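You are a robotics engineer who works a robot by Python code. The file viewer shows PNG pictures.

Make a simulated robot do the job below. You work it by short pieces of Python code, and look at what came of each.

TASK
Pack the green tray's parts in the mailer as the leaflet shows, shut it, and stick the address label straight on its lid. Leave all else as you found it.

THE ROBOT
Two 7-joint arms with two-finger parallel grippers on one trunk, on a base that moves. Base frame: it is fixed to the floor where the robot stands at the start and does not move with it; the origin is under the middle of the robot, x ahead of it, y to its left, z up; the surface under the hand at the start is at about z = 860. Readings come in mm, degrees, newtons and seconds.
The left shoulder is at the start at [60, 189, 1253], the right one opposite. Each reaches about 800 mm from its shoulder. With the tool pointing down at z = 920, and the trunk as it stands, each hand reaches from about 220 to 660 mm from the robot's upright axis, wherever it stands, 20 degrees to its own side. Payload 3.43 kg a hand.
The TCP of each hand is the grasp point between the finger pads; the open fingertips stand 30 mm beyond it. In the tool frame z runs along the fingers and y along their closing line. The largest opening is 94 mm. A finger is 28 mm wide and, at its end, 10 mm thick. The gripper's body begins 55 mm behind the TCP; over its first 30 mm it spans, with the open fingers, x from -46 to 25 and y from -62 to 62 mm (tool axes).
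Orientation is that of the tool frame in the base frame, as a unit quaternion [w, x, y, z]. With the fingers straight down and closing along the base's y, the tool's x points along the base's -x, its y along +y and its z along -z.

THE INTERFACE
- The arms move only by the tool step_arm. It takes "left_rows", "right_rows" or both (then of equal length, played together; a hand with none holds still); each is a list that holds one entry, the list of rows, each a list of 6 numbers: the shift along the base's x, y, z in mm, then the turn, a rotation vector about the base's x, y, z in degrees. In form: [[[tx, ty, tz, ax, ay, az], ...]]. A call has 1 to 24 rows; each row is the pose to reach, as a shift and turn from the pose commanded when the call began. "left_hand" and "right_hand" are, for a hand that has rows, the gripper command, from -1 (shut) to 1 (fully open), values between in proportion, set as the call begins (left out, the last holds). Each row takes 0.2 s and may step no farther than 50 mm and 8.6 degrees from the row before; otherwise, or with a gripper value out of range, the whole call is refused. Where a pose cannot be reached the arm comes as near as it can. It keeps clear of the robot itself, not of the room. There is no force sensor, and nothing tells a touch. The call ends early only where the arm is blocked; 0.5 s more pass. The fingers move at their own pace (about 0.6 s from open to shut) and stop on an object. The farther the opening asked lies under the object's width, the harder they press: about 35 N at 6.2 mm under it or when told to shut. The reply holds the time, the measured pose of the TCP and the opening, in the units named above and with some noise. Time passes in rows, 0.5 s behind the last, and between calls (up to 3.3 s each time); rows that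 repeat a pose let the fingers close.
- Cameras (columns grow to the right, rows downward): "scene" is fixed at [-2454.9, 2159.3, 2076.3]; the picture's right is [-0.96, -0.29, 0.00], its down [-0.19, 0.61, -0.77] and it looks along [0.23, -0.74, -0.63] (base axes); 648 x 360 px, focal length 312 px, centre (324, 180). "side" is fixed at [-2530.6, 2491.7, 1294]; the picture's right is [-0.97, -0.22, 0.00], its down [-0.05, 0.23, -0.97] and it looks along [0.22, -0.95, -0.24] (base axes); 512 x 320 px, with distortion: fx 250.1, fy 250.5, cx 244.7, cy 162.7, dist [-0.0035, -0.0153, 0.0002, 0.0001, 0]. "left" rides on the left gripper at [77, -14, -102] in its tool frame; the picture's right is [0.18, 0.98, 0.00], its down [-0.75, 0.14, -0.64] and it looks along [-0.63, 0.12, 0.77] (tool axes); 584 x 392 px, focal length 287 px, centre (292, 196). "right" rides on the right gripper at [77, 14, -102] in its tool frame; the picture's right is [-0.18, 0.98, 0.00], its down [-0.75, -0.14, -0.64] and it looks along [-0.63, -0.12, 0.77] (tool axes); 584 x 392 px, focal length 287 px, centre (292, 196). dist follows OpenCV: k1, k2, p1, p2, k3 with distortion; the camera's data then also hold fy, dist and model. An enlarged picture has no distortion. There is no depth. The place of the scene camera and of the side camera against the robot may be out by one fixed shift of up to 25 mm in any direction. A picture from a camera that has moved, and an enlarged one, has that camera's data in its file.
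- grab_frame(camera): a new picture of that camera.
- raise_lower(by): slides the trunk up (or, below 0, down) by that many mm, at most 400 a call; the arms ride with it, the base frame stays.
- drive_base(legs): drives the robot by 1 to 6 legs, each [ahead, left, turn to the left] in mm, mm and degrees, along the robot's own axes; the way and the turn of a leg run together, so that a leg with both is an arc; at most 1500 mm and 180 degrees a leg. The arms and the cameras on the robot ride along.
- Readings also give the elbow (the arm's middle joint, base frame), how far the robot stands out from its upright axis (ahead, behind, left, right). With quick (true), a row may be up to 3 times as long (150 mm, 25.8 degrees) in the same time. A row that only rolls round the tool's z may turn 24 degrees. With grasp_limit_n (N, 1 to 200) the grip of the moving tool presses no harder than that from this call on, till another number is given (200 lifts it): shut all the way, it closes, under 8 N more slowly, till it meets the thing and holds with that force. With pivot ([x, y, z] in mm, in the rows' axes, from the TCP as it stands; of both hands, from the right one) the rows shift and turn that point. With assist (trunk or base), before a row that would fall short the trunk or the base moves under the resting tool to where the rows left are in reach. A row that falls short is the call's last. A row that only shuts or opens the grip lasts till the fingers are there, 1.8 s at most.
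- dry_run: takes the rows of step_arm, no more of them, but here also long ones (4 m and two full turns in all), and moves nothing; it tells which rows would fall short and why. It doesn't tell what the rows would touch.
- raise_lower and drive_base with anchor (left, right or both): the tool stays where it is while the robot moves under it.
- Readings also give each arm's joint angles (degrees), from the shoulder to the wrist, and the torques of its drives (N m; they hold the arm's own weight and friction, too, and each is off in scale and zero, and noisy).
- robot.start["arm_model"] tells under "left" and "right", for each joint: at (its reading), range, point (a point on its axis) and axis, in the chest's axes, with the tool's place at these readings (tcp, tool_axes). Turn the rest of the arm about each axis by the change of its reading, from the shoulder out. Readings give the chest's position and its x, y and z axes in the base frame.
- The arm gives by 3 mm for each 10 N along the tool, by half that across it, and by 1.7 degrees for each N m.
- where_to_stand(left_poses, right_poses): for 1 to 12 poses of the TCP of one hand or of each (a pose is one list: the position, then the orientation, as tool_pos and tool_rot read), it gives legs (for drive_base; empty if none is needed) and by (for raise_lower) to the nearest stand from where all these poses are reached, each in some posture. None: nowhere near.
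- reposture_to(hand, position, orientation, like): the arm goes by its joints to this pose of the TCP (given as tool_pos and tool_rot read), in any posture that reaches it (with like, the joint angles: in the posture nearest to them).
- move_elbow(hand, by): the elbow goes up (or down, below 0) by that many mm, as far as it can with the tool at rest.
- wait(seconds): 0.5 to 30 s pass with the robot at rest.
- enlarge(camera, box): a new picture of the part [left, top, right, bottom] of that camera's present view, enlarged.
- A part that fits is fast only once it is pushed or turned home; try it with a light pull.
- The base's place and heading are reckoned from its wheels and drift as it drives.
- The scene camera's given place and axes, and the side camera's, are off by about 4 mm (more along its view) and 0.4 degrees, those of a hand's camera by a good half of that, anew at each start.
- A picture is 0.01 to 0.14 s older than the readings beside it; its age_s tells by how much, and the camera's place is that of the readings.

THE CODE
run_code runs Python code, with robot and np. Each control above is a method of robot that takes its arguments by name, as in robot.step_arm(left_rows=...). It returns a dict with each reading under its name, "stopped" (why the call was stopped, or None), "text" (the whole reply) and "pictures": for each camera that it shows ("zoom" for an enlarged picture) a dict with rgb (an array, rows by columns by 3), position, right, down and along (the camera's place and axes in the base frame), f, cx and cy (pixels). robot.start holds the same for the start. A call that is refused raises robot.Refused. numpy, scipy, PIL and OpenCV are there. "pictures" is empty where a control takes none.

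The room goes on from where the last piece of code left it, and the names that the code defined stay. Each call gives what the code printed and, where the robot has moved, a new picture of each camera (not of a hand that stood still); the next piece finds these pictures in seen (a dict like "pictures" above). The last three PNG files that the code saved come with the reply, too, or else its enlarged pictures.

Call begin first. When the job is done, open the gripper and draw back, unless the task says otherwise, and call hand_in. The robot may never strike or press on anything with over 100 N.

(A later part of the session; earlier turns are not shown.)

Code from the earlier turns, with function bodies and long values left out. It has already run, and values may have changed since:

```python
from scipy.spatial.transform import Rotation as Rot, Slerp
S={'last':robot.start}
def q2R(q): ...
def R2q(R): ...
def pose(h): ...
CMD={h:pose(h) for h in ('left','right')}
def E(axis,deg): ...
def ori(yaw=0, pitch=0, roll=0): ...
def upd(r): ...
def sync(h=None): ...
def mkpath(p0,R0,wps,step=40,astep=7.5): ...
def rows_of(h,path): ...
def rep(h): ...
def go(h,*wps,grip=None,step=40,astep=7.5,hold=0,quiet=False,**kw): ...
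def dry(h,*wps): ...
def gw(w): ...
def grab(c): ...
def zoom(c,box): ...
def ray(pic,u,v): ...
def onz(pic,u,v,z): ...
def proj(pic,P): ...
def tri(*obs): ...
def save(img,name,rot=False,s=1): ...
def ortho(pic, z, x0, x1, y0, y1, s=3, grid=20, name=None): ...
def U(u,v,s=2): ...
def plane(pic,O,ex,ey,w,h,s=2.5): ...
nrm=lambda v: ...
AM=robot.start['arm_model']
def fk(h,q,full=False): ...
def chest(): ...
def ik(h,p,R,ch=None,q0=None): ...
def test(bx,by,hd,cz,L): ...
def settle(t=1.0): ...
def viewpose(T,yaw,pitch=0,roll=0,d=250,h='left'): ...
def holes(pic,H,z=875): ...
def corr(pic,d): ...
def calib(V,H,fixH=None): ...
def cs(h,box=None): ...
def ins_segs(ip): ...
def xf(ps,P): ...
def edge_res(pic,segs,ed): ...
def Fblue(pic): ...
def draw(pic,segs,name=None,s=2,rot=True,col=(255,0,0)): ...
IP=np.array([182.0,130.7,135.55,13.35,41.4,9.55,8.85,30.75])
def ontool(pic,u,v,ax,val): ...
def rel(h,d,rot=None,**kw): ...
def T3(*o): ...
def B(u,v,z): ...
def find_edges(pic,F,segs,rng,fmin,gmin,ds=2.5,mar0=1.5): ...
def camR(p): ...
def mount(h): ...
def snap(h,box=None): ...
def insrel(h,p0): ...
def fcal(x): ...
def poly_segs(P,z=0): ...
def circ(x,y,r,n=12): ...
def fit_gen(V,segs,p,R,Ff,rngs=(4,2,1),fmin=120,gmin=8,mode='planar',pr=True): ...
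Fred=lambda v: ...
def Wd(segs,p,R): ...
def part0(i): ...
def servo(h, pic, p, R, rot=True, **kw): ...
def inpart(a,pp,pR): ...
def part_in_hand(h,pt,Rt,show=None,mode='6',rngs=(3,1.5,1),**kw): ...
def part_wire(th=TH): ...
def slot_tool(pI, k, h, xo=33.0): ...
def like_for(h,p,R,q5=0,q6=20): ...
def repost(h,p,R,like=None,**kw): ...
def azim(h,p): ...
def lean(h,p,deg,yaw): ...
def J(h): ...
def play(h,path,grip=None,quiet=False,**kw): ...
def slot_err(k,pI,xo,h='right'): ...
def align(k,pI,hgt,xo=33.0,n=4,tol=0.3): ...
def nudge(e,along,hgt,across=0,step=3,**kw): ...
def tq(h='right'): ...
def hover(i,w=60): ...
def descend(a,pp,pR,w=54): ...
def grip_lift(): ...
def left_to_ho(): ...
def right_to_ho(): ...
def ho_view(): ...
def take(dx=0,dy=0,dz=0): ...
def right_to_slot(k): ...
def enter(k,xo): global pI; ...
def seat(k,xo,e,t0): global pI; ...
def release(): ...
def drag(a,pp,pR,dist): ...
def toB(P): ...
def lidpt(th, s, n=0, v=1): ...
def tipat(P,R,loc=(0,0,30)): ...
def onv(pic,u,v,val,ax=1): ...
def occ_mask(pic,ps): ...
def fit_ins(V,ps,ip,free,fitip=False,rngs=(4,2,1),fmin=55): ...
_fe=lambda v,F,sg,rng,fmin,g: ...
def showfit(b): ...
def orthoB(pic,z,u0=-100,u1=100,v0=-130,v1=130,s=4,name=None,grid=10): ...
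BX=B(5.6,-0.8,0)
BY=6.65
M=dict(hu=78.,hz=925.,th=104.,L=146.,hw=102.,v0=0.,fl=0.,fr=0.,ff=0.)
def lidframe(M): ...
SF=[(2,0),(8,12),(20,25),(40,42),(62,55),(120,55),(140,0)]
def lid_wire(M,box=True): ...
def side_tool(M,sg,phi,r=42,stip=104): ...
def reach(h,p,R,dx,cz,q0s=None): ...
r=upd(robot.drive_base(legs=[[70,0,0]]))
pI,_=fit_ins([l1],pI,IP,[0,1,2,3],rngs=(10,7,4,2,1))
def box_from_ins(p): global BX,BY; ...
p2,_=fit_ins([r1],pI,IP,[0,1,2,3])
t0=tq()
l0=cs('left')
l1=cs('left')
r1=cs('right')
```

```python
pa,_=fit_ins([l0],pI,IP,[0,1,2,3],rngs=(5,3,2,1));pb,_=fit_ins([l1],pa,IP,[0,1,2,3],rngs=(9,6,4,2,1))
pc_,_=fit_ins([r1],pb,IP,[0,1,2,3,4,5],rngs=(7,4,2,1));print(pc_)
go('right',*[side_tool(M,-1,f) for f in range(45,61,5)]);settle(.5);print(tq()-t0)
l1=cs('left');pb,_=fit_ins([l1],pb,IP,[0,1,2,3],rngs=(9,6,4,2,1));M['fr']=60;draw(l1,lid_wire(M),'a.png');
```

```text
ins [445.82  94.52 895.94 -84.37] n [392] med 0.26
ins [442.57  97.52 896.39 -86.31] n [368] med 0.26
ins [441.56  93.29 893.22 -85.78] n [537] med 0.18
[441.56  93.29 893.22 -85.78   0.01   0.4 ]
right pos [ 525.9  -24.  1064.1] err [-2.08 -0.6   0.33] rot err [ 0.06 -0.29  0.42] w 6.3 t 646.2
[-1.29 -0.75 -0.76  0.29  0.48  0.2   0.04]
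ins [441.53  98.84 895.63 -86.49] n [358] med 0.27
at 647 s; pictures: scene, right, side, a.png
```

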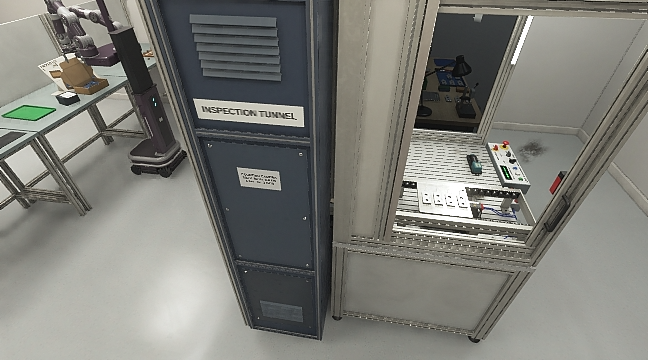

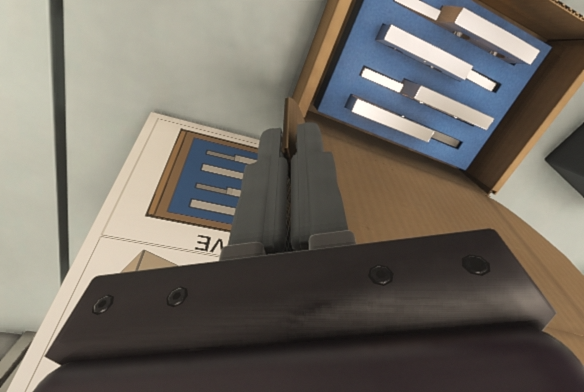

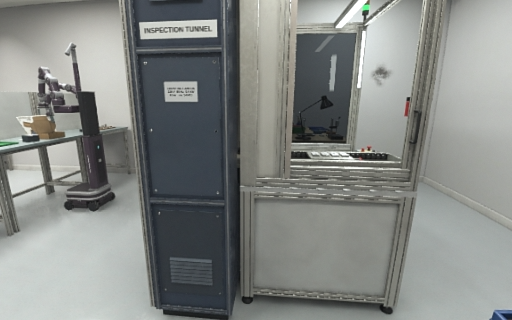

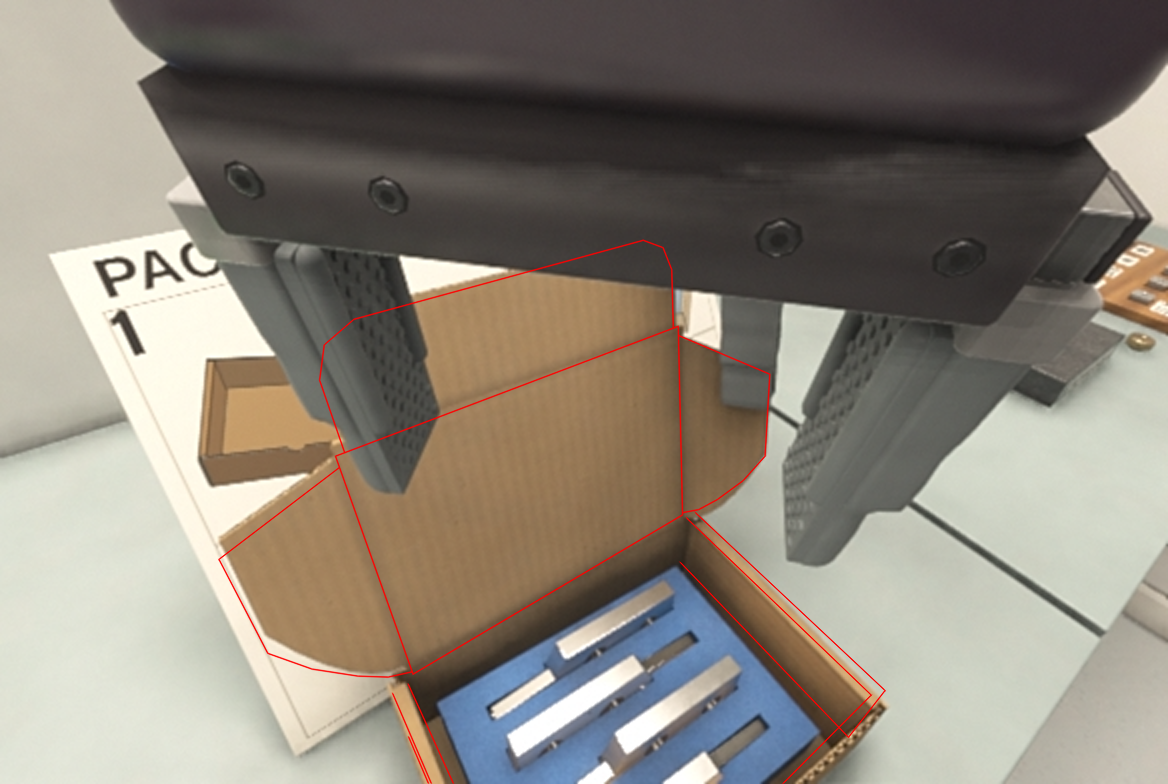

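```python
go('right',*[side_tool(M,-1,f) for f in range(64,105,5)]);settle(1);print(tq()-t0)
l1=cs('left');pb,_=fit_ins([l1],pb,IP,[0,1,2,3],rngs=(9,6,4,2,1));M['fr']=104;draw(l1,lid_wire(M),'a.png');
rel('right',[0,0,0],grip=gw(60),grasp_limit_n=200,hold=4);settle(1)
r1=cs('right');draw(r1,lid_wire(M),'b.png');
```

```text
right pos [ 518.3    7.1 1064.9] err [-2.08 -0.02  0.13] rot err [-0.35 -0.22  0.01] w 6.2 t 648.9
[-1.14 -1.17 -0.81 -0.1   0.55  0.08  0.07]
ins [439.7  101.56 894.92 -87.3 ] n [346] med 0.24
right pos [ 516.9    7.1 1065.8] err [-3.48 -0.02  1.03] rot err [-0.21 -0.34  0.22] w 60.5 t 651.5
at 653 s; pictures: scene, right, side, a.png, b.png
```

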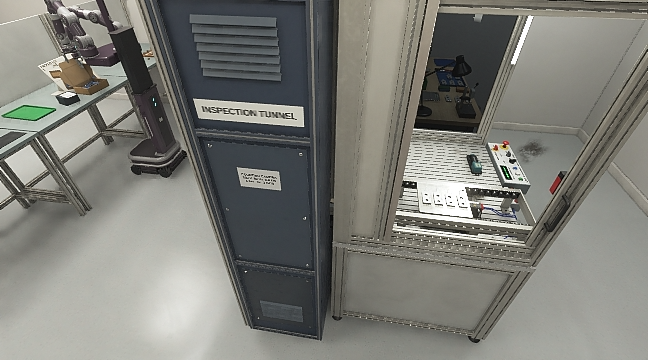

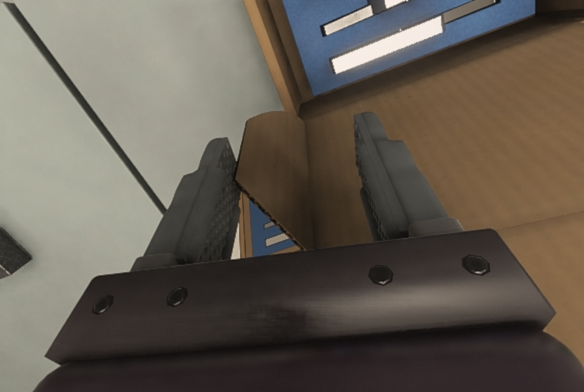

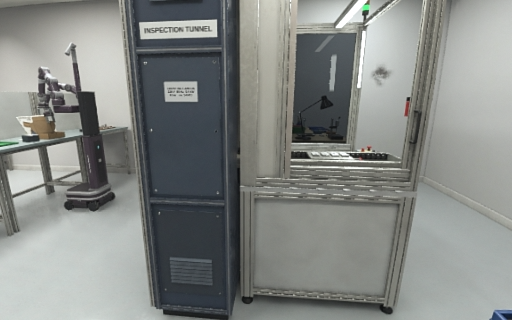

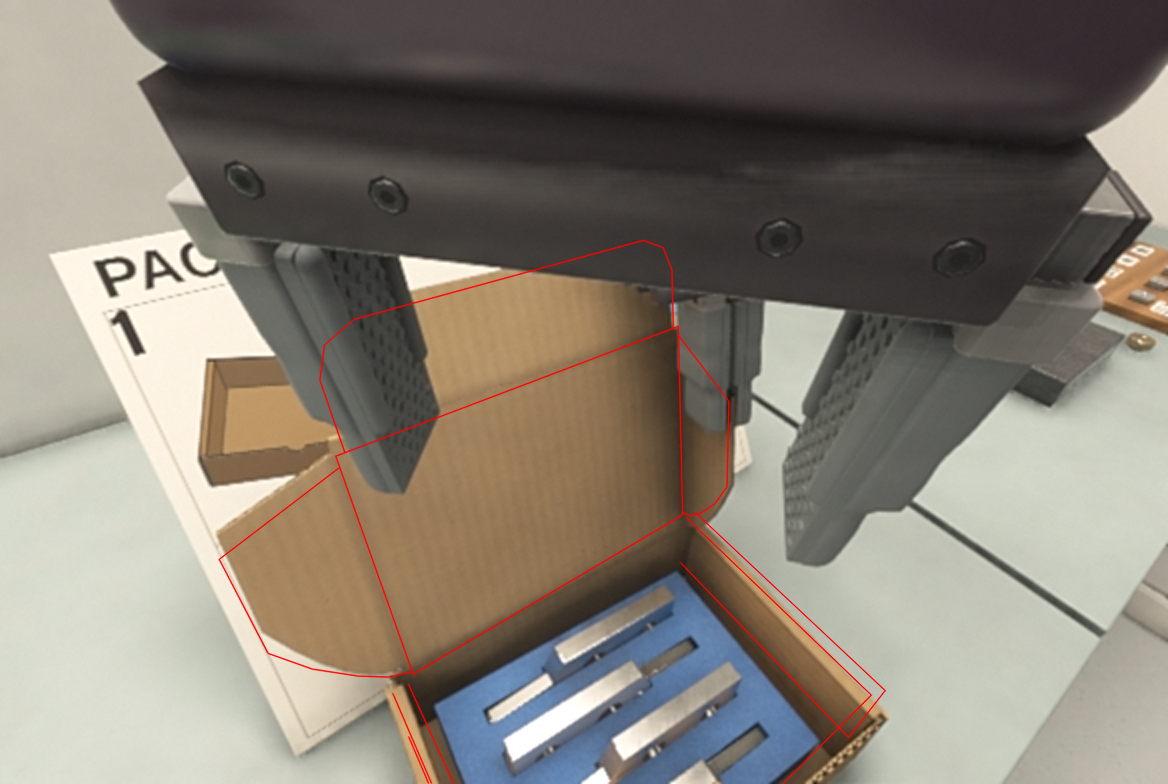

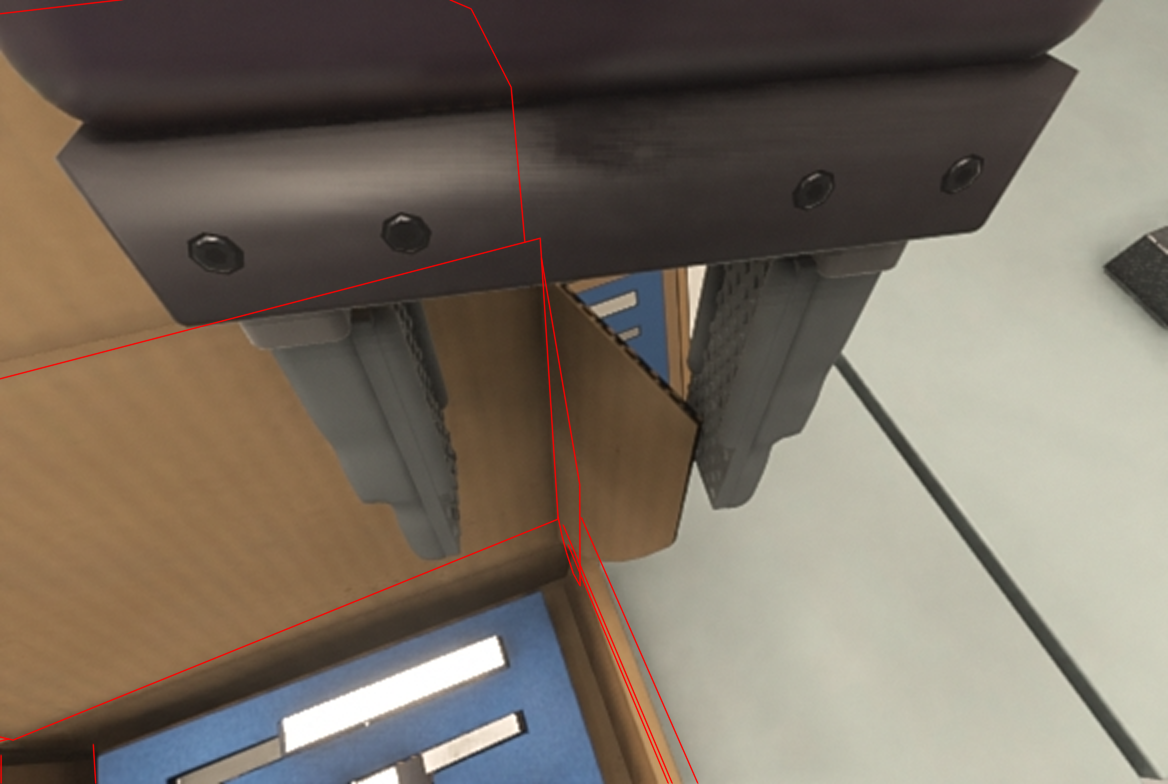

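```python
import inspect
print(M)
print(pose('right'),pose('left'))
```

```text
{'hu': 78.0, 'hz': 925.0, 'th': 103.2, 'L': 146.0, 'hw': 102.0, 'v0': -1.5, 'fl': 0.0, 'fr': 104, 'ff': 0.0}
(array([ 516.9,    7.1, 1065.8]), Rotation.from_matrix(array([[-0.97,  0.13, -0.22],
                            [ 0.14,  0.99, -0.03],
                            [ 0.22, -0.06, -0.97]]))) (array([ 412.7,  150.9, 1169.5]), Rotation.from_matrix(array([[-0.76,  0.63,  0.16],
                            [ 0.61,  0.78, -0.13],
                            [-0.21, -0.  , -0.98]])))
at 653 s; pictures: none, as the robot has not moved
```

```python
pl_=cs('left');pr_=cs('right')
pI,_=fit_ins([pl_],pb,IP,[0,1,2,3],rngs=(6,4,2,1))
box_from_ins(pI)
M['fr']=70
draw(pl_,lid_wire(M),'a.png')
save(pr_,'b.png',True,2)
```

```text
ins [439.8  101.67 894.78 -87.33] n [347] med 0.25
box [437.19 100.89   0.  ] 2.9361576064998087
at 653 s; pictures: a.png, b.png
```

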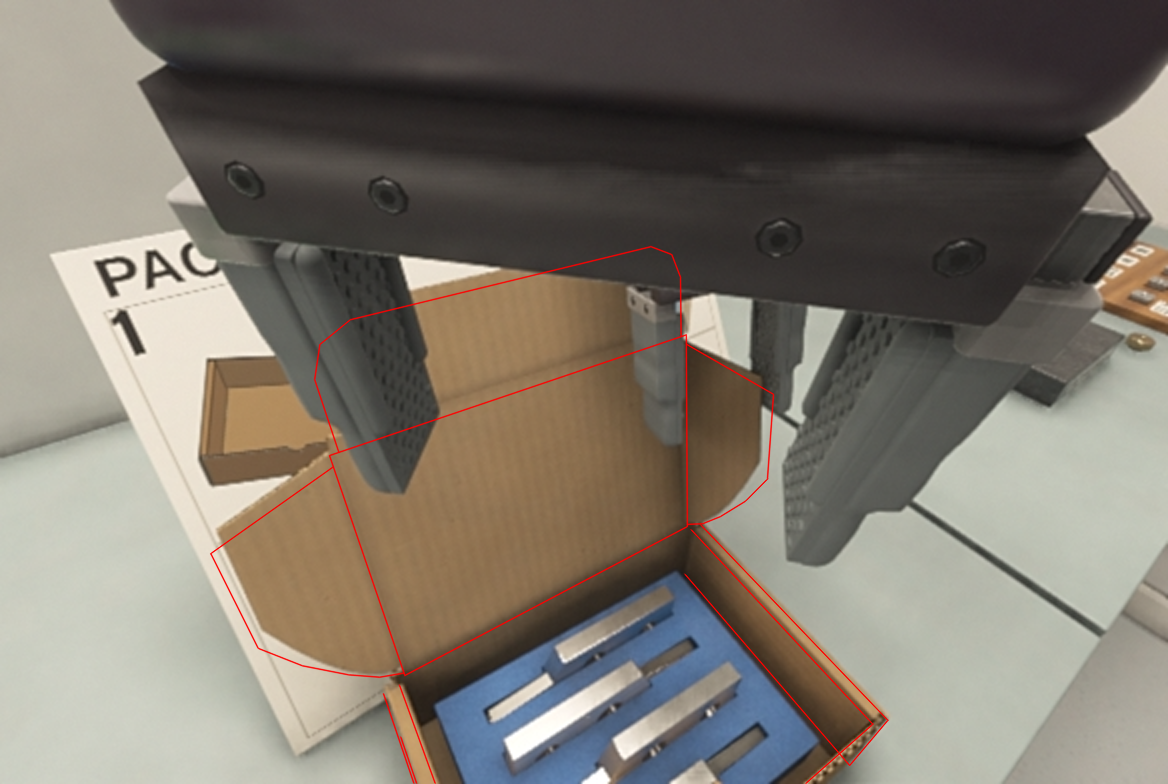

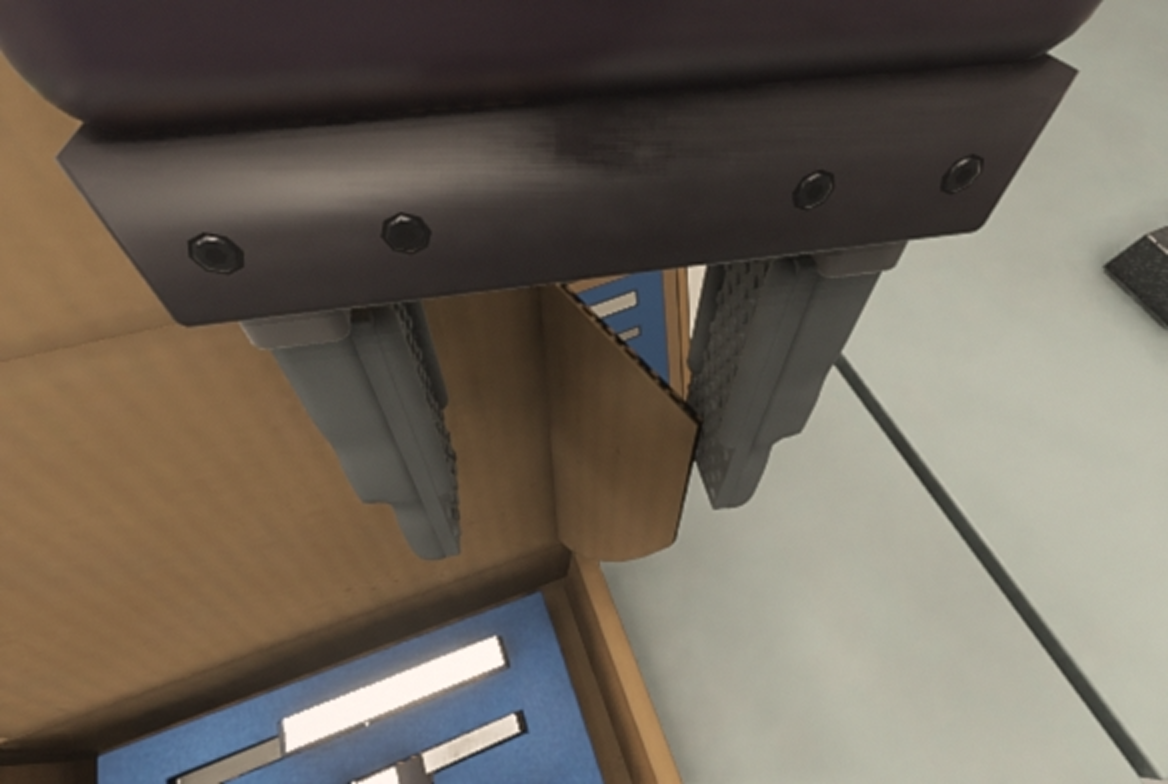

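```python
rel('right',[0,0,0],grip=1,hold=3);settle(1)
pl_=cs('left');pr_=cs('right')
pI,_=fit_ins([pl_],pI,IP,[0,1,2,3],rngs=(4,2,1))
box_from_ins(pI)
print(SF)
M['fr']=70
draw(pl_,lid_wire(M),'a.png')
draw(pr_,lid_wire(M),'b.png')
```

```text
right pos [ 517.     7.  1065.9] err [-3.38 -0.12  1.13] rot err [-0.32 -0.22  0.23] w 93.8 t 653.7
ins [439.76 101.63 894.76 -87.33] n [349] med 0.24
box [437.15 100.84   0.  ] 2.9417122347588855
[(2, 0), (8, 12), (20, 25), (40, 42), (62, 55), (120, 55), (140, 0)]
at 655 s; pictures: scene, right, side, a.png, b.png
```

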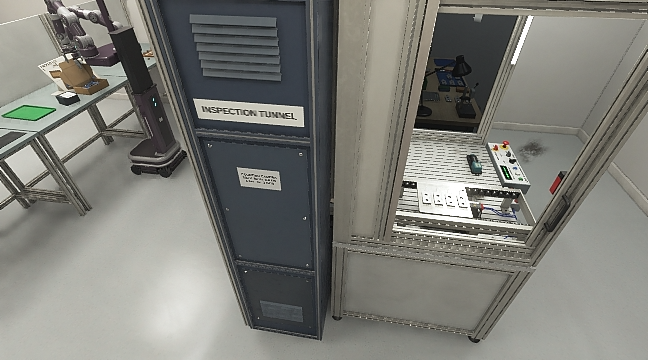

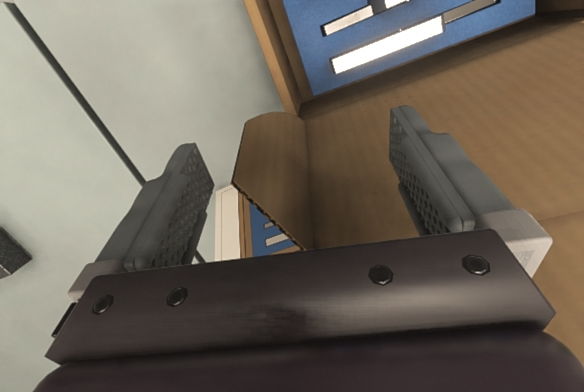

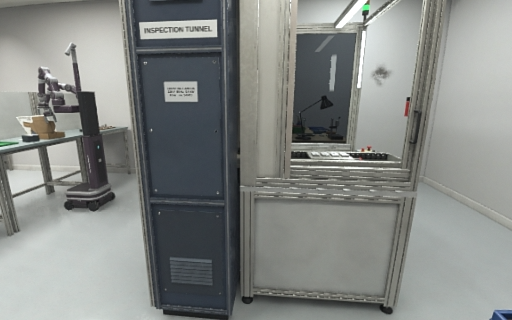

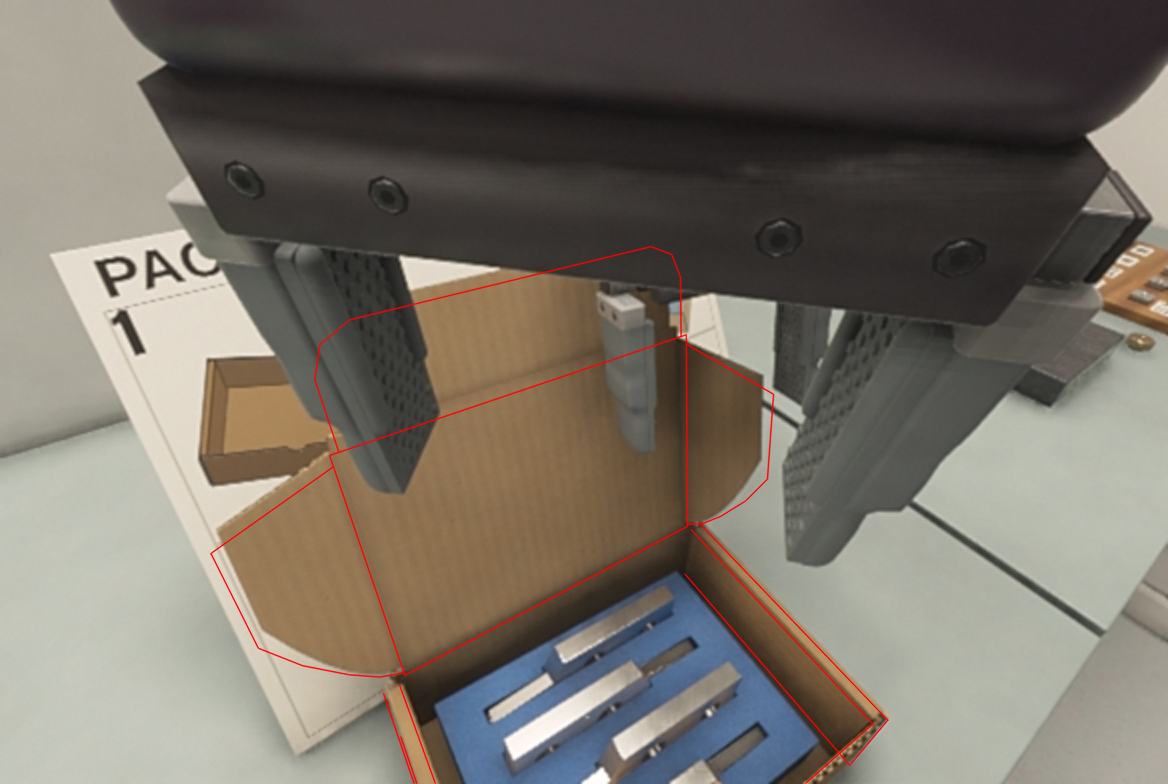

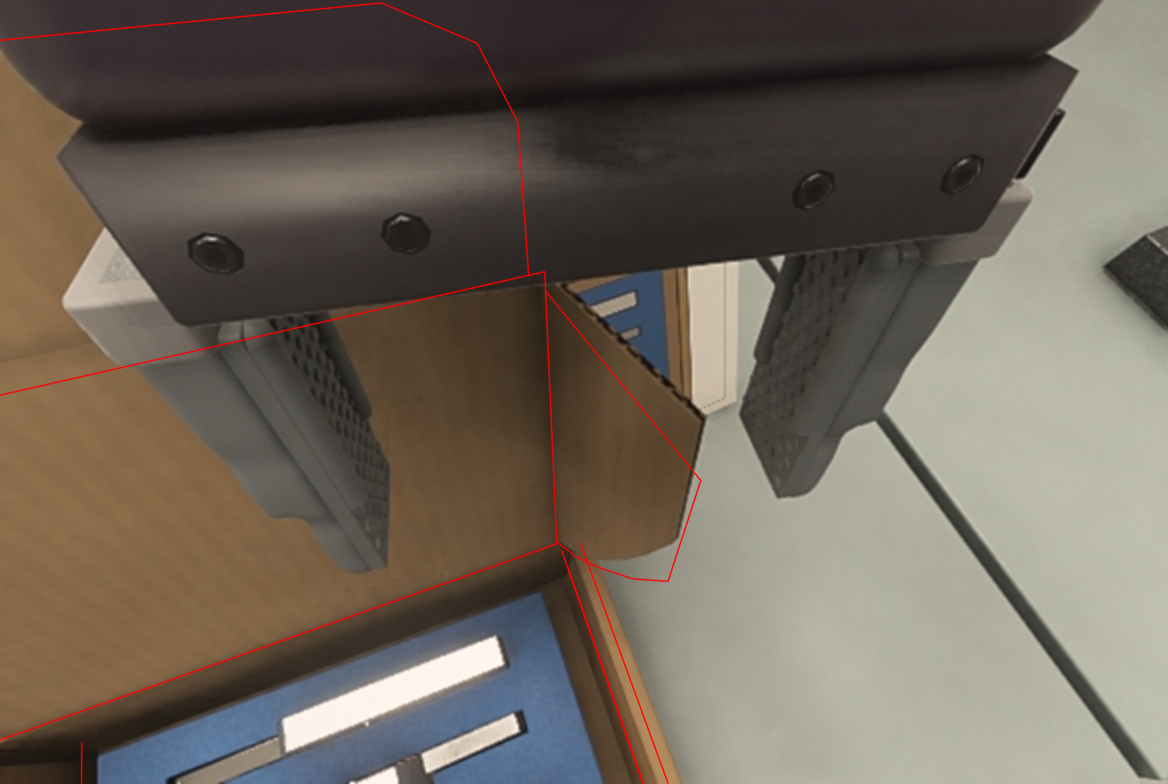

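```python
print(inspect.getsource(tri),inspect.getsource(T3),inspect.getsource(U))
def inlid(P):
    H,s,n,v=lidframe(M);d=np.array(P)-H;return np.array([d@s,d@n,d@v])
for a,b in [((763,375),(704,420)),((762,458),(679,537))]:
    r=tri([pl_,pr_],[U(*a),U(*b)]) if tri.__code__.co_argcount==2 else None
    print(r)
```

```text
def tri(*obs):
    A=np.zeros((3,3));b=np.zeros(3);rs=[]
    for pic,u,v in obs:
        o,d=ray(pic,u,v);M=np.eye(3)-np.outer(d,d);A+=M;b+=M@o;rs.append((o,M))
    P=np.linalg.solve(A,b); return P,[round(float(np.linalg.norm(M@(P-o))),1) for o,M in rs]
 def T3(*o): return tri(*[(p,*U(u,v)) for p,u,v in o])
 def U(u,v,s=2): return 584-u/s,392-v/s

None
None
at 655 s; pictures: none, as the robot has not moved
```

```python
for a,b in [((763,375),(704,420)),((762,458),(679,537))]:
    P,e=T3((pl_,*a),(pr_,*b));q=inlid(P)
    print(P,e,toB(P),q,'ang',np.degrees(np.arctan2(q[1],-q[2]-102)),'r',np.hypot(q[1],-q[2]-102))
print(pl_['position'],pr_['position'])
```

```text
[ 512.04  -23.6  1056.08] [0.8, 0.8] [  68.41 -128.13 1056.08] [ 125.42   39.27 -126.63] ang 57.909544495239174 r 46.354275193571716
[ 496.77  -25.39 1001.73] [0.9, 0.9] [  53.07 -129.13 1001.73] [  69.01   41.8  -127.63] ang 58.487739987478086 r 49.02790514263348
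[ 333.58  202.35 1249.42] [ 468.99   31.4  1174.71]
at 655 s; pictures: none, as the robot has not moved
```

```python
H,s_,n_,v_=lidframe(M)
p,R=CMD['right']
go('right',(p+55*s_+10*n_,R))
tgt=(B(-40,-130,1130),ori(BY+40,35))
print(dry('right',tgt))
print(J('right'))
```

```text
right pos [ 519.5    6.  1121.8] err [-3.7  -1.27  1.2 ] rot err [-0.33 -0.33  0.23] w 93.8 t 655.6
right hand would fall short: row 3 (row 3: joint 2 at its end (1 is at the shoulder); short by 32.0 mm and 17.0 degrees; another posture of the arm reaches the last pose; with assist the robot looks for a place from which the rows are in reach)
None
right [-11.9, 44.5, 12.9, 87.4, 3.6, 47.9, 24.5]
None
at 656 s; pictures: scene, right, side
```

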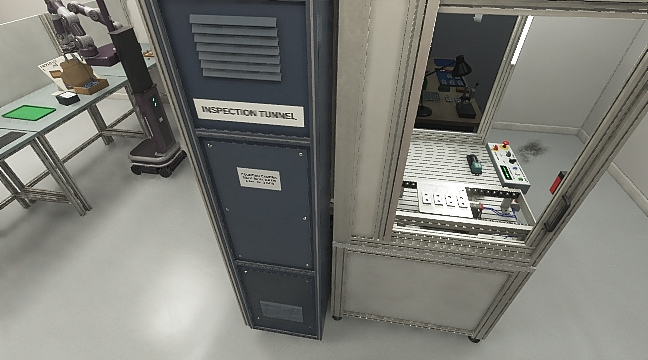

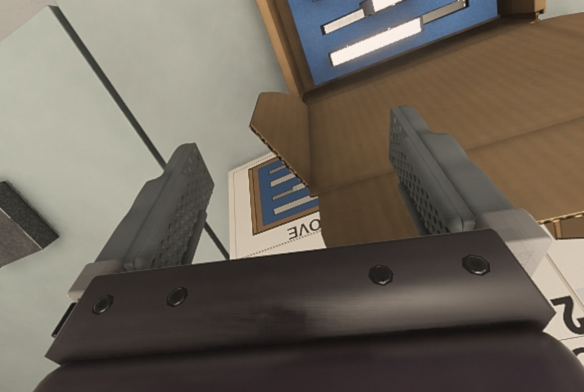

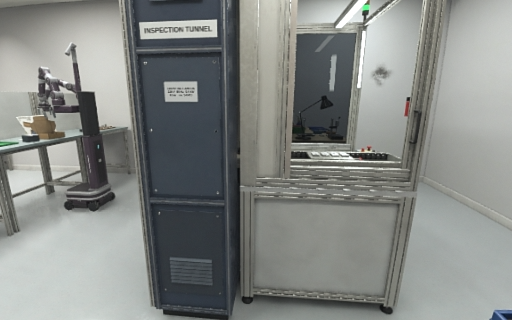

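```python
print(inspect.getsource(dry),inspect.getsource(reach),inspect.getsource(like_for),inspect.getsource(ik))
for t in [(B(-20,-130,1150),ori(BY+45,20)),(B(-10,-150,1140),ori(BY+55,30)),(B(-20,-100,1170),ori(BY+45,25)),(B(0,-190,1120),ori(BY+65,40))]:
    dry('right',t)
for t in [(B(-20,130,1150),ori(BY-45,20)),(B(-10,150,1140),ori(BY-55,30)),(B(-20,100,1170),ori(BY-45,25)),(B(0,190,1120),ori(BY-65,40))]:
    dry('left',t)
```

```text
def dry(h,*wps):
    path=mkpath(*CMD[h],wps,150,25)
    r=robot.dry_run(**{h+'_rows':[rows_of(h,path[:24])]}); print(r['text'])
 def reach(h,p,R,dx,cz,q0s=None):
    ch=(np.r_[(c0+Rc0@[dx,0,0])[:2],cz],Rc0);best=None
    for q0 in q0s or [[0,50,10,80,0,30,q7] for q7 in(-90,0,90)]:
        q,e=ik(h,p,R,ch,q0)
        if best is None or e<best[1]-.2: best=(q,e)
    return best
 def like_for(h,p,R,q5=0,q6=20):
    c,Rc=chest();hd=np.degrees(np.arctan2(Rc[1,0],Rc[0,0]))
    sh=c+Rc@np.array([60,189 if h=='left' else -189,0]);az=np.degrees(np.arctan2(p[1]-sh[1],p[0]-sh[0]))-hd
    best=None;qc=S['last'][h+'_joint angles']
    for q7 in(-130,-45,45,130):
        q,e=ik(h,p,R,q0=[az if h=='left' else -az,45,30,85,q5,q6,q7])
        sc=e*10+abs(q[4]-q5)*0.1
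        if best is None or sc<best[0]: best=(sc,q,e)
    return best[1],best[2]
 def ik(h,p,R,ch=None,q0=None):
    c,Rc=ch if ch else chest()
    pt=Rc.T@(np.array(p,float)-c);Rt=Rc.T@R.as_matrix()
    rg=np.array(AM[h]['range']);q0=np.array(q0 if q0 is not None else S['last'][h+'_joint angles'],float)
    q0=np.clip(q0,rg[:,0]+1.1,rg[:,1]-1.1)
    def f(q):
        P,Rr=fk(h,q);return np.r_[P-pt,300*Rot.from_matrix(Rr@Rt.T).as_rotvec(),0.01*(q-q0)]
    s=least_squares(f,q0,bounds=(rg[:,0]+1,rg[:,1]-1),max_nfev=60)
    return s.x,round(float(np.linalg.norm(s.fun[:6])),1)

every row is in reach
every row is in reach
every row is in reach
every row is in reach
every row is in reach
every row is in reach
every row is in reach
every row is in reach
at 656 s; pictures: scene, side
```

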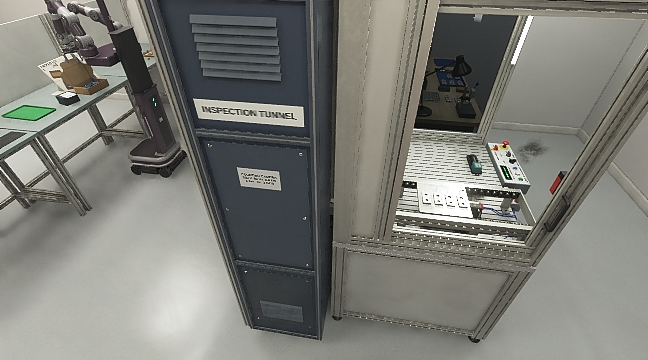

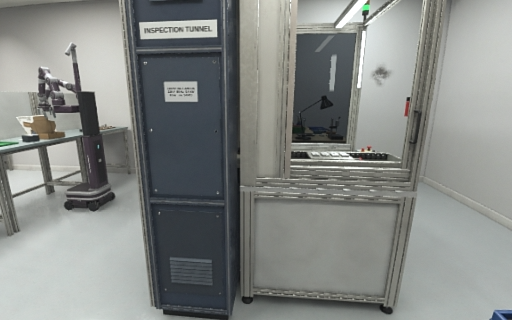

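```python
go('left',(B(-10,150,1150),ori(BY-50,25)))
go('right',(B(-10,-150,1150),ori(BY+50,25)))
settle(1)
pl_=cs('left');pr_=cs('right')
M['fr']=58
SF=[(2,0),(8,12),(20,25),(40,40),(66,48),(125,48),(140,0)]
draw(pl_,lid_wire(M),'a.png')
draw(pr_,lid_wire(M),'b.png')
J('left');J('right')
```

```text
left pos [ 416.9  249.4 1150.3] err [-2.56 -0.73  0.3 ] rot err [ 0.07 -0.47  0.16] w 94.1 t 657.2
right pos [ 430.8  -50.7 1151.9] err [-4.06 -1.23  1.9 ] rot err [ 0.02 -0.15 -0.04] w 93.8 t 659.7
left [8.4, -5.7, 61.1, 100.9, 64.3, 24.9, -122.7]
right [3.2, -17.9, 70.1, 104.3, 72.2, 19.4, -116.7]
at 661 s; pictures: scene, right, left, side, a.png, b.png
```

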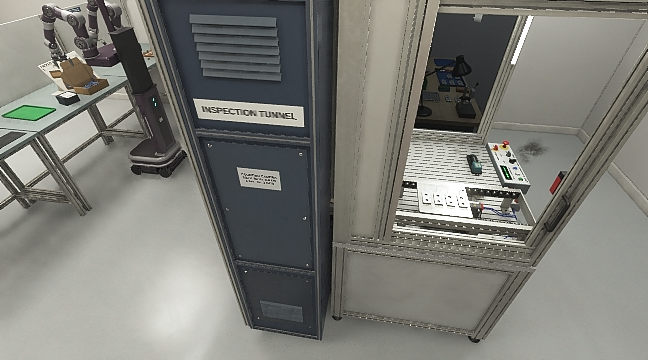

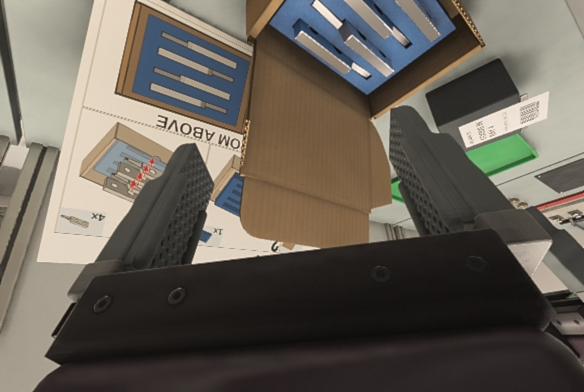

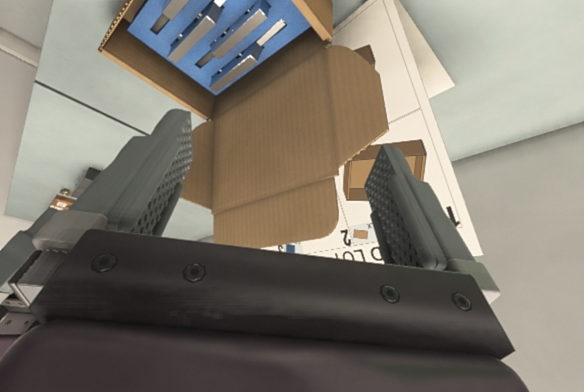

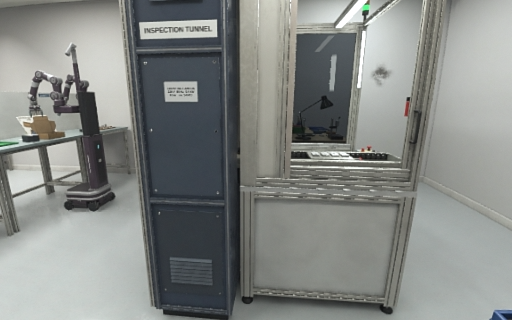

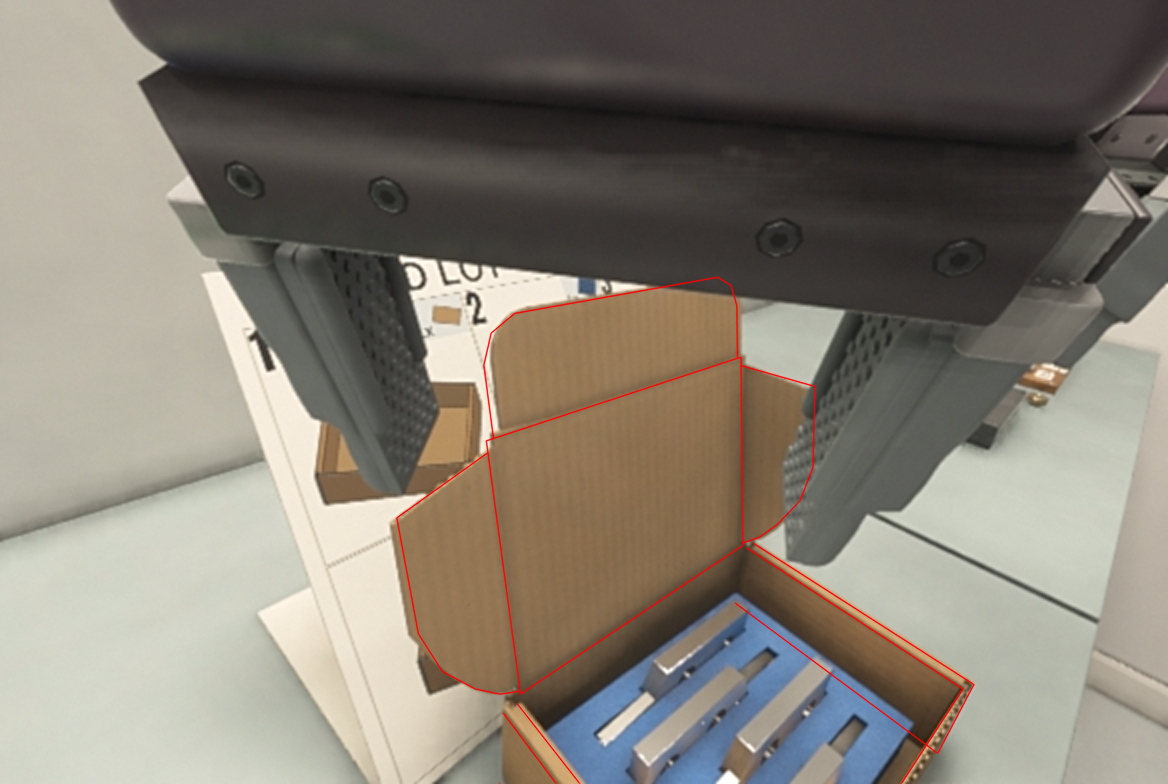

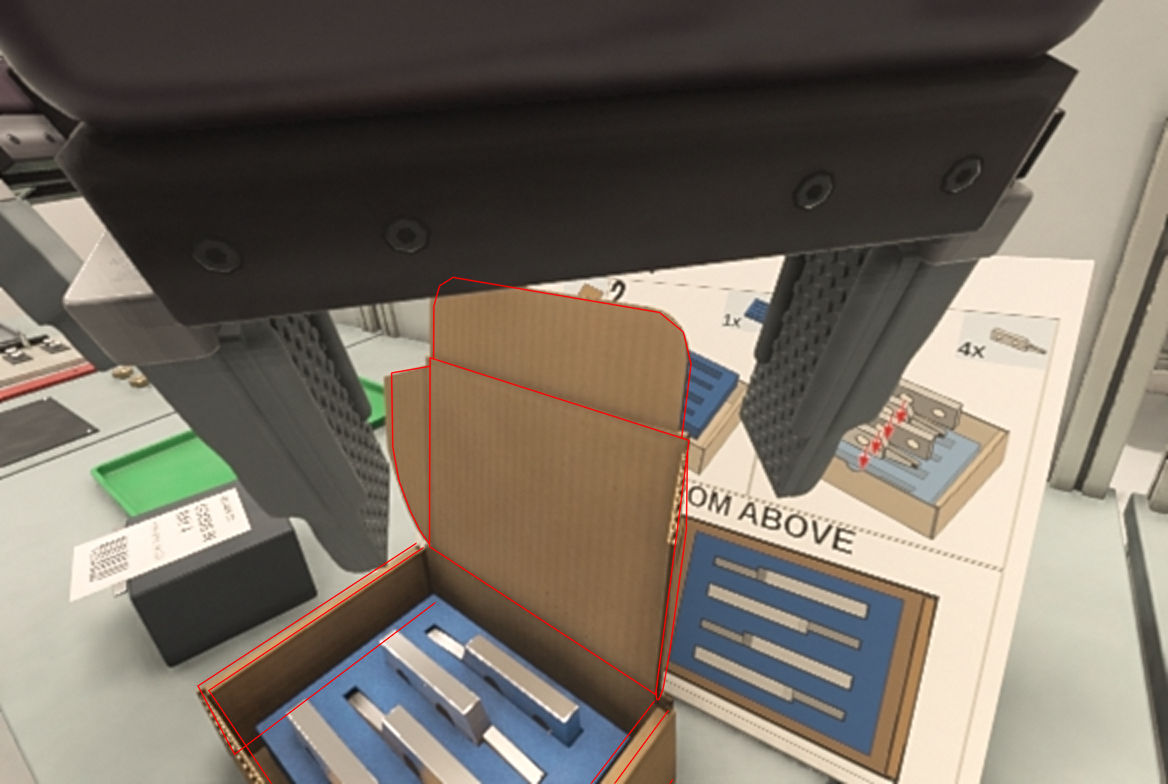

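```python
zl=cs('left',[140,20,420,260]);zr=cs('right',[200,20,480,260])
print(zl['rgb'].shape,zr['rgb'].shape)
draw(zl,lid_wire(M),'a.png',s=1.5)
draw(zr,lid_wire(M),'b.png',s=1.5)
```

```text
(392, 584, 3) (392, 584, 3)
at 661 s; pictures: a.png, b.png
```

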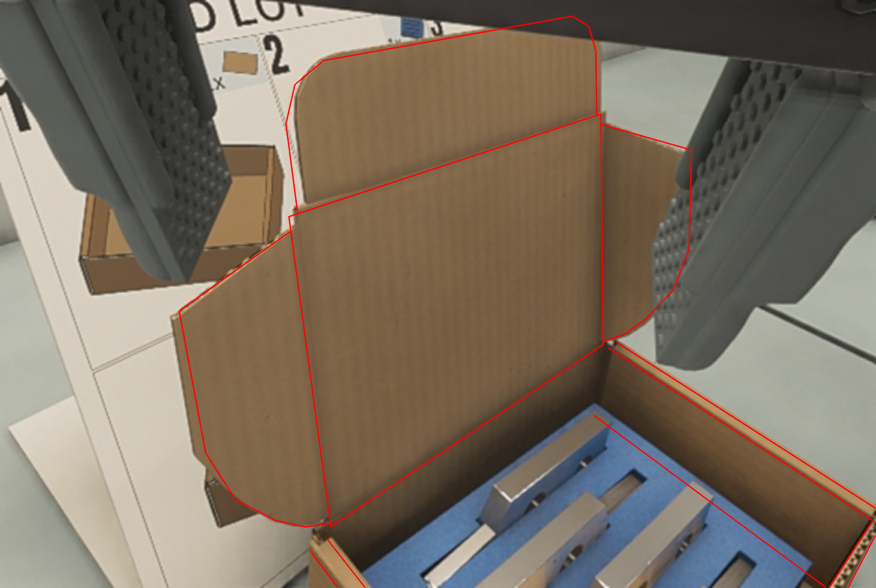

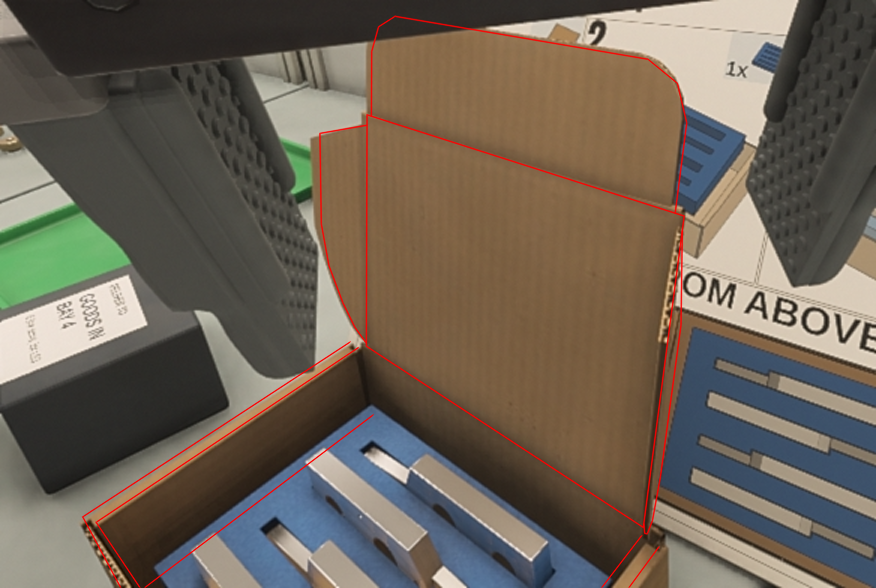

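```python
M['L']=147.5;M['fl']=0
def side_tool2(M,sg,phi,al=40,rtip=31,stip=98,back=0):
    H,s,n,v=lidframe(M);f=np.radians(phi);a=np.radians(al);d=sg*v*np.cos(f)+n*np.sin(f)
    z=-(np.cos(a)*s+np.sin(a)*d);x=np.cos(a)*d-np.sin(a)*s
    R=Rot.from_matrix(np.stack([x,np.cross(z,x),z],1))
    return H+sg*M['hw']*v+rtip*d+stip*s-(30+back)*z,R
go('right',(B(-20,-190,1140),ori(BY+58,30)))
w=[side_tool2(M,1,0,back=70),side_tool2(M,1,0)]+[side_tool2(M,1,f) for f in range(20,141,20)]
dry('left',*w)
q=S['last']['left_joint angles']
for p,R in w:
    q,e=ik('left',p,R,q0=q);print(p,np.round(q),e)
```

```text
right pos [ 423.7  -90.3 1141.5] err [-3.22 -0.37  1.5 ] rot err [ 0.13 -0.06  0.05] w 93.8 t 661.6
left hand would fall short: row 2, 3, 4, 8 (row 2: joint 6 at its end (1 is at the shoulder); short by 43.0 mm and 12.0 degrees; another posture of the arm reaches the last pose; with assist the robot looks for a place from which the rows are in reach)
[ 544.81  302.41 1094.99] [  14.   69.  -12.   93.   41.   54. -133.] 55.1
[ 534.89  256.85 1042.78] [  10.   77.  -12.   88.   44.   54. -133.] 30.5
[ 518.33  252.96 1046.71] [  11.   72.  -10.   98.   56.   46. -130.] 0.0
[ 504.07  243.48 1050.17] [   9.   63.   -4.  112.   85.   32. -143.] 0.0
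[ 493.84  229.56 1052.73] [   2.   55.    4.  119.  129.   28. -163.] 0.0
[ 488.88  212.88 1054.09] [  -8.   22.   58.   89.  163.   17. -168.] 0.0
[ 489.77  195.44 1054.09] [-20.   3.  94.  56. 103. -13. -82.] 0.0
[ 496.42  179.35 1052.73] [-28.  15.  84.  51. 119. -30. -75.] 0.0
[ 508.03  166.55 1050.17] [-32.  30.  72.  42. 133. -48. -70.] 0.0
at 662 s; pictures: scene, right, side
```

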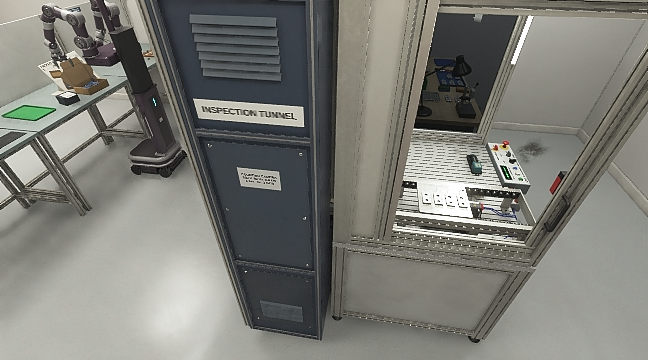

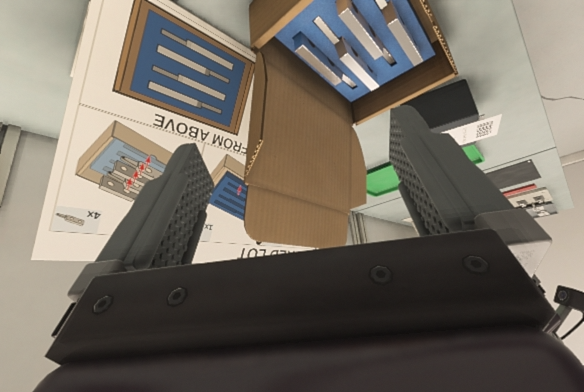

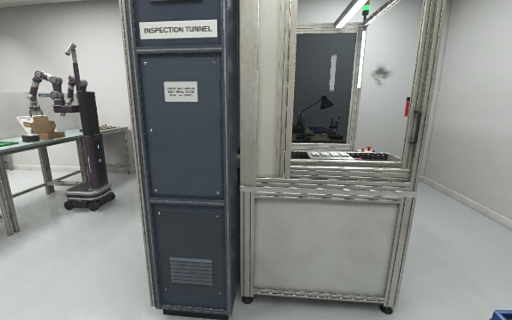

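```python
print(AM['left']['range'],AM['right']['range'])
c,Rc=chest();print(c,Rc)
def track(h,w,ch=None,q0s=None):
    out=[]
    for q0 in q0s or [[0,50,10,80,q5,30,q7] for q7 in(-90,0,90) for q5 in (0,)]:
        q=q0;es=[];qs=[]
        for p,R in w:
            q,e=ik(h,p,R,ch,q);es.append(e);qs.append(q)
        qs=np.array(qs);out.append((max(es)+0.05*np.abs(np.diff(qs,axis=0)).max(),qs,es))
    return min(out,key=lambda o:o[0])
for h,sg in(('left',1),('right',-1)):
  for al in(30,40):
    w=[side_tool2(M,sg,f,al) for f in range(55,146,15)]
    sc,qs,es=track(h,w);print(h,al,es);print(np.round(qs))
```

```text
[[-129.0, 129.0], [-18.0, 155.0], [-26.0, 95.0], [2.0, 147.0], [-164.0, 164.0], [-115.0, 55.0], [-172.0, 172.0]] [[-129.0, 129.0], [-18.0, 155.0], [-26.0, 95.0], [2.0, 147.0], [-164.0, 164.0], [-115.0, 55.0], [-172.0, 172.0]]
[  58.8   41.4 1355.2] [[ 0.99 -0.13  0.  ]
 [ 0.13  0.99  0.  ]
 [-0.   -0.    1.  ]]
left 30 [0.0, 0.0, 0.0, 0.0, 0.0, 0.0, 0.0]
[[  1.  29.  51.  79.  62.  20. -97.]
 [ -5.  25.  55.  82.  72.  10. -89.]
 [-11.  25.  52.  86.  81.   1. -79.]
 [-17.  31.  43.  90.  95.  -8. -74.]
 [-23.  38.  34.  91. 113. -17. -74.]
 [-26.  44.  28.  87. 128. -28. -73.]
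 [-28.  51.  23.  79. 140. -39. -70.]]
left 40 [0.0, 0.0, 0.0, 0.0, 0.0, 0.0, 0.0]
[[  4.  43.  26. 103. -68. -27.  28.]
 [ -3.  36.  36. 103. -36. -24.  16.]
 [-11.  34.  37. 105.  -1. -23.   3.]
 [-20.  40.  29. 108.  34. -24. -10.]
 [-27.  48.  18. 108.  68. -25. -25.]
 [-31.  55.   9. 103. 101. -31. -41.]
 [-33.  62.   4.  93. 124. -41. -51.]]
right 30 [0.0, 0.0, 0.0, 0.0, 0.0, 0.0, 0.0]
[[ -1.  17.  67.  75.  66.  17. -90.]
 [ -8.  16.  66.  79.  75.   6. -80.]
 [-15.  20.  58.  85.  86.  -3. -72.]
 [-21.  28.  46.  90. 103. -12. -70.]
 [-25.  36.  37.  89. 121. -21. -71.]
 [-28.  43.  31.  83. 136. -32. -70.]
 [-29.  50.  26.  75. 146. -43. -66.]]
right 40 [0.0, 0.0, 0.0, 0.0, 0.0, 0.0, 0.0]
[[  2.  35.  39. 103. -49. -28.  20.]
 [ -7.  30.  44. 104. -17. -26.  11.]
 [-17.  32.  39. 106.  15. -25.   1.]
 [-25.  40.  28. 108.  49. -25. -11.]
 [-30.  49.  16. 107.  84. -27. -28.]
 [-33.  56.   9. 101. 114. -34. -44.]
 [-33.  64.   4.  90. 133. -46. -50.]]
at 662 s; pictures: none, as the robot has not moved
```

```python
w=[side_tool2(M,1,f,40) for f in range(55,-1,-11)]+[side_tool2(M,1,0,40,back=80)]
q=np.array([4,43,26,103,-68,-27,28.])
for p,R in w:
    q,e=ik('left',p,R,q0=q);print(p,np.round(q),e)
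qL0=q
J('left')
```

```text
[ 495.95  233.38 1052.19] [  4.  43.  26. 103. -68. -27.  28.] 0.0
[ 501.66  241.01 1050.76] [  8.  50.  19. 101. -90. -31.  38.] 0.0
[ 508.68  247.38 1049.04] [  10.   55.   14.   96. -109.  -37.   46.] 0.0
[ 516.77  252.25 1047.09] [  11.   61.    9.   89. -123.  -45.   50.] 0.0
[ 525.61  255.45 1044.98] [  11.   68.    6.   80. -133.  -54.   52.] 0.0
[ 534.89  256.85 1042.78] [  11.   75.    2.   69. -141.  -65.   52.] 0.0
[ 546.23  308.92 1102.45] [  16.   72.   -2.   66. -146.  -75.   56.] 0.0
left [8.4, -5.5, 62.1, 100.1, 65.1, 24.7, -123.6]
at 662 s; pictures: none, as the robot has not moved
```

```python
p0,R0=side_tool2(M,1,0,40,back=80)
pf=np.array([380,400,1200.])
qf,e=ik('left',pf,R0,q0=qL0);print(np.round(qf),e)
go('left',(np.array([370,390,1200.]),CMD['left'][1]));J('left')
repost('left',pf,R0,like=qf)
w=[(p0,R0),side_tool2(M,1,0)]+[side_tool2(M,1,f) for f in range(10,141,10)]
dry('left',*w)
```

```text
[  36.   44.    3.   98. -157.  -73.   40.] 0.0
left pos [ 366.9  390.9 1198.6] err [-3.1  0.9 -1.4] rot err [-0.29 -0.68  0.25] w 94.1 t 662.9
left [37.8, -3.4, 50.9, 100.0, 41.0, 41.1, -125.9]
left pos [ 380.3  400.8 1198.6] err [ 0.3  0.8 -1.4] rot err [ 0.1  -0.17 -0.16] w 94.1 t 666.9
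None [35.4, 40.1, 13.0, 91.7, -156.7, -72.7, 39.8]
every row is in reach
at 667 s; pictures: scene, left, side
```

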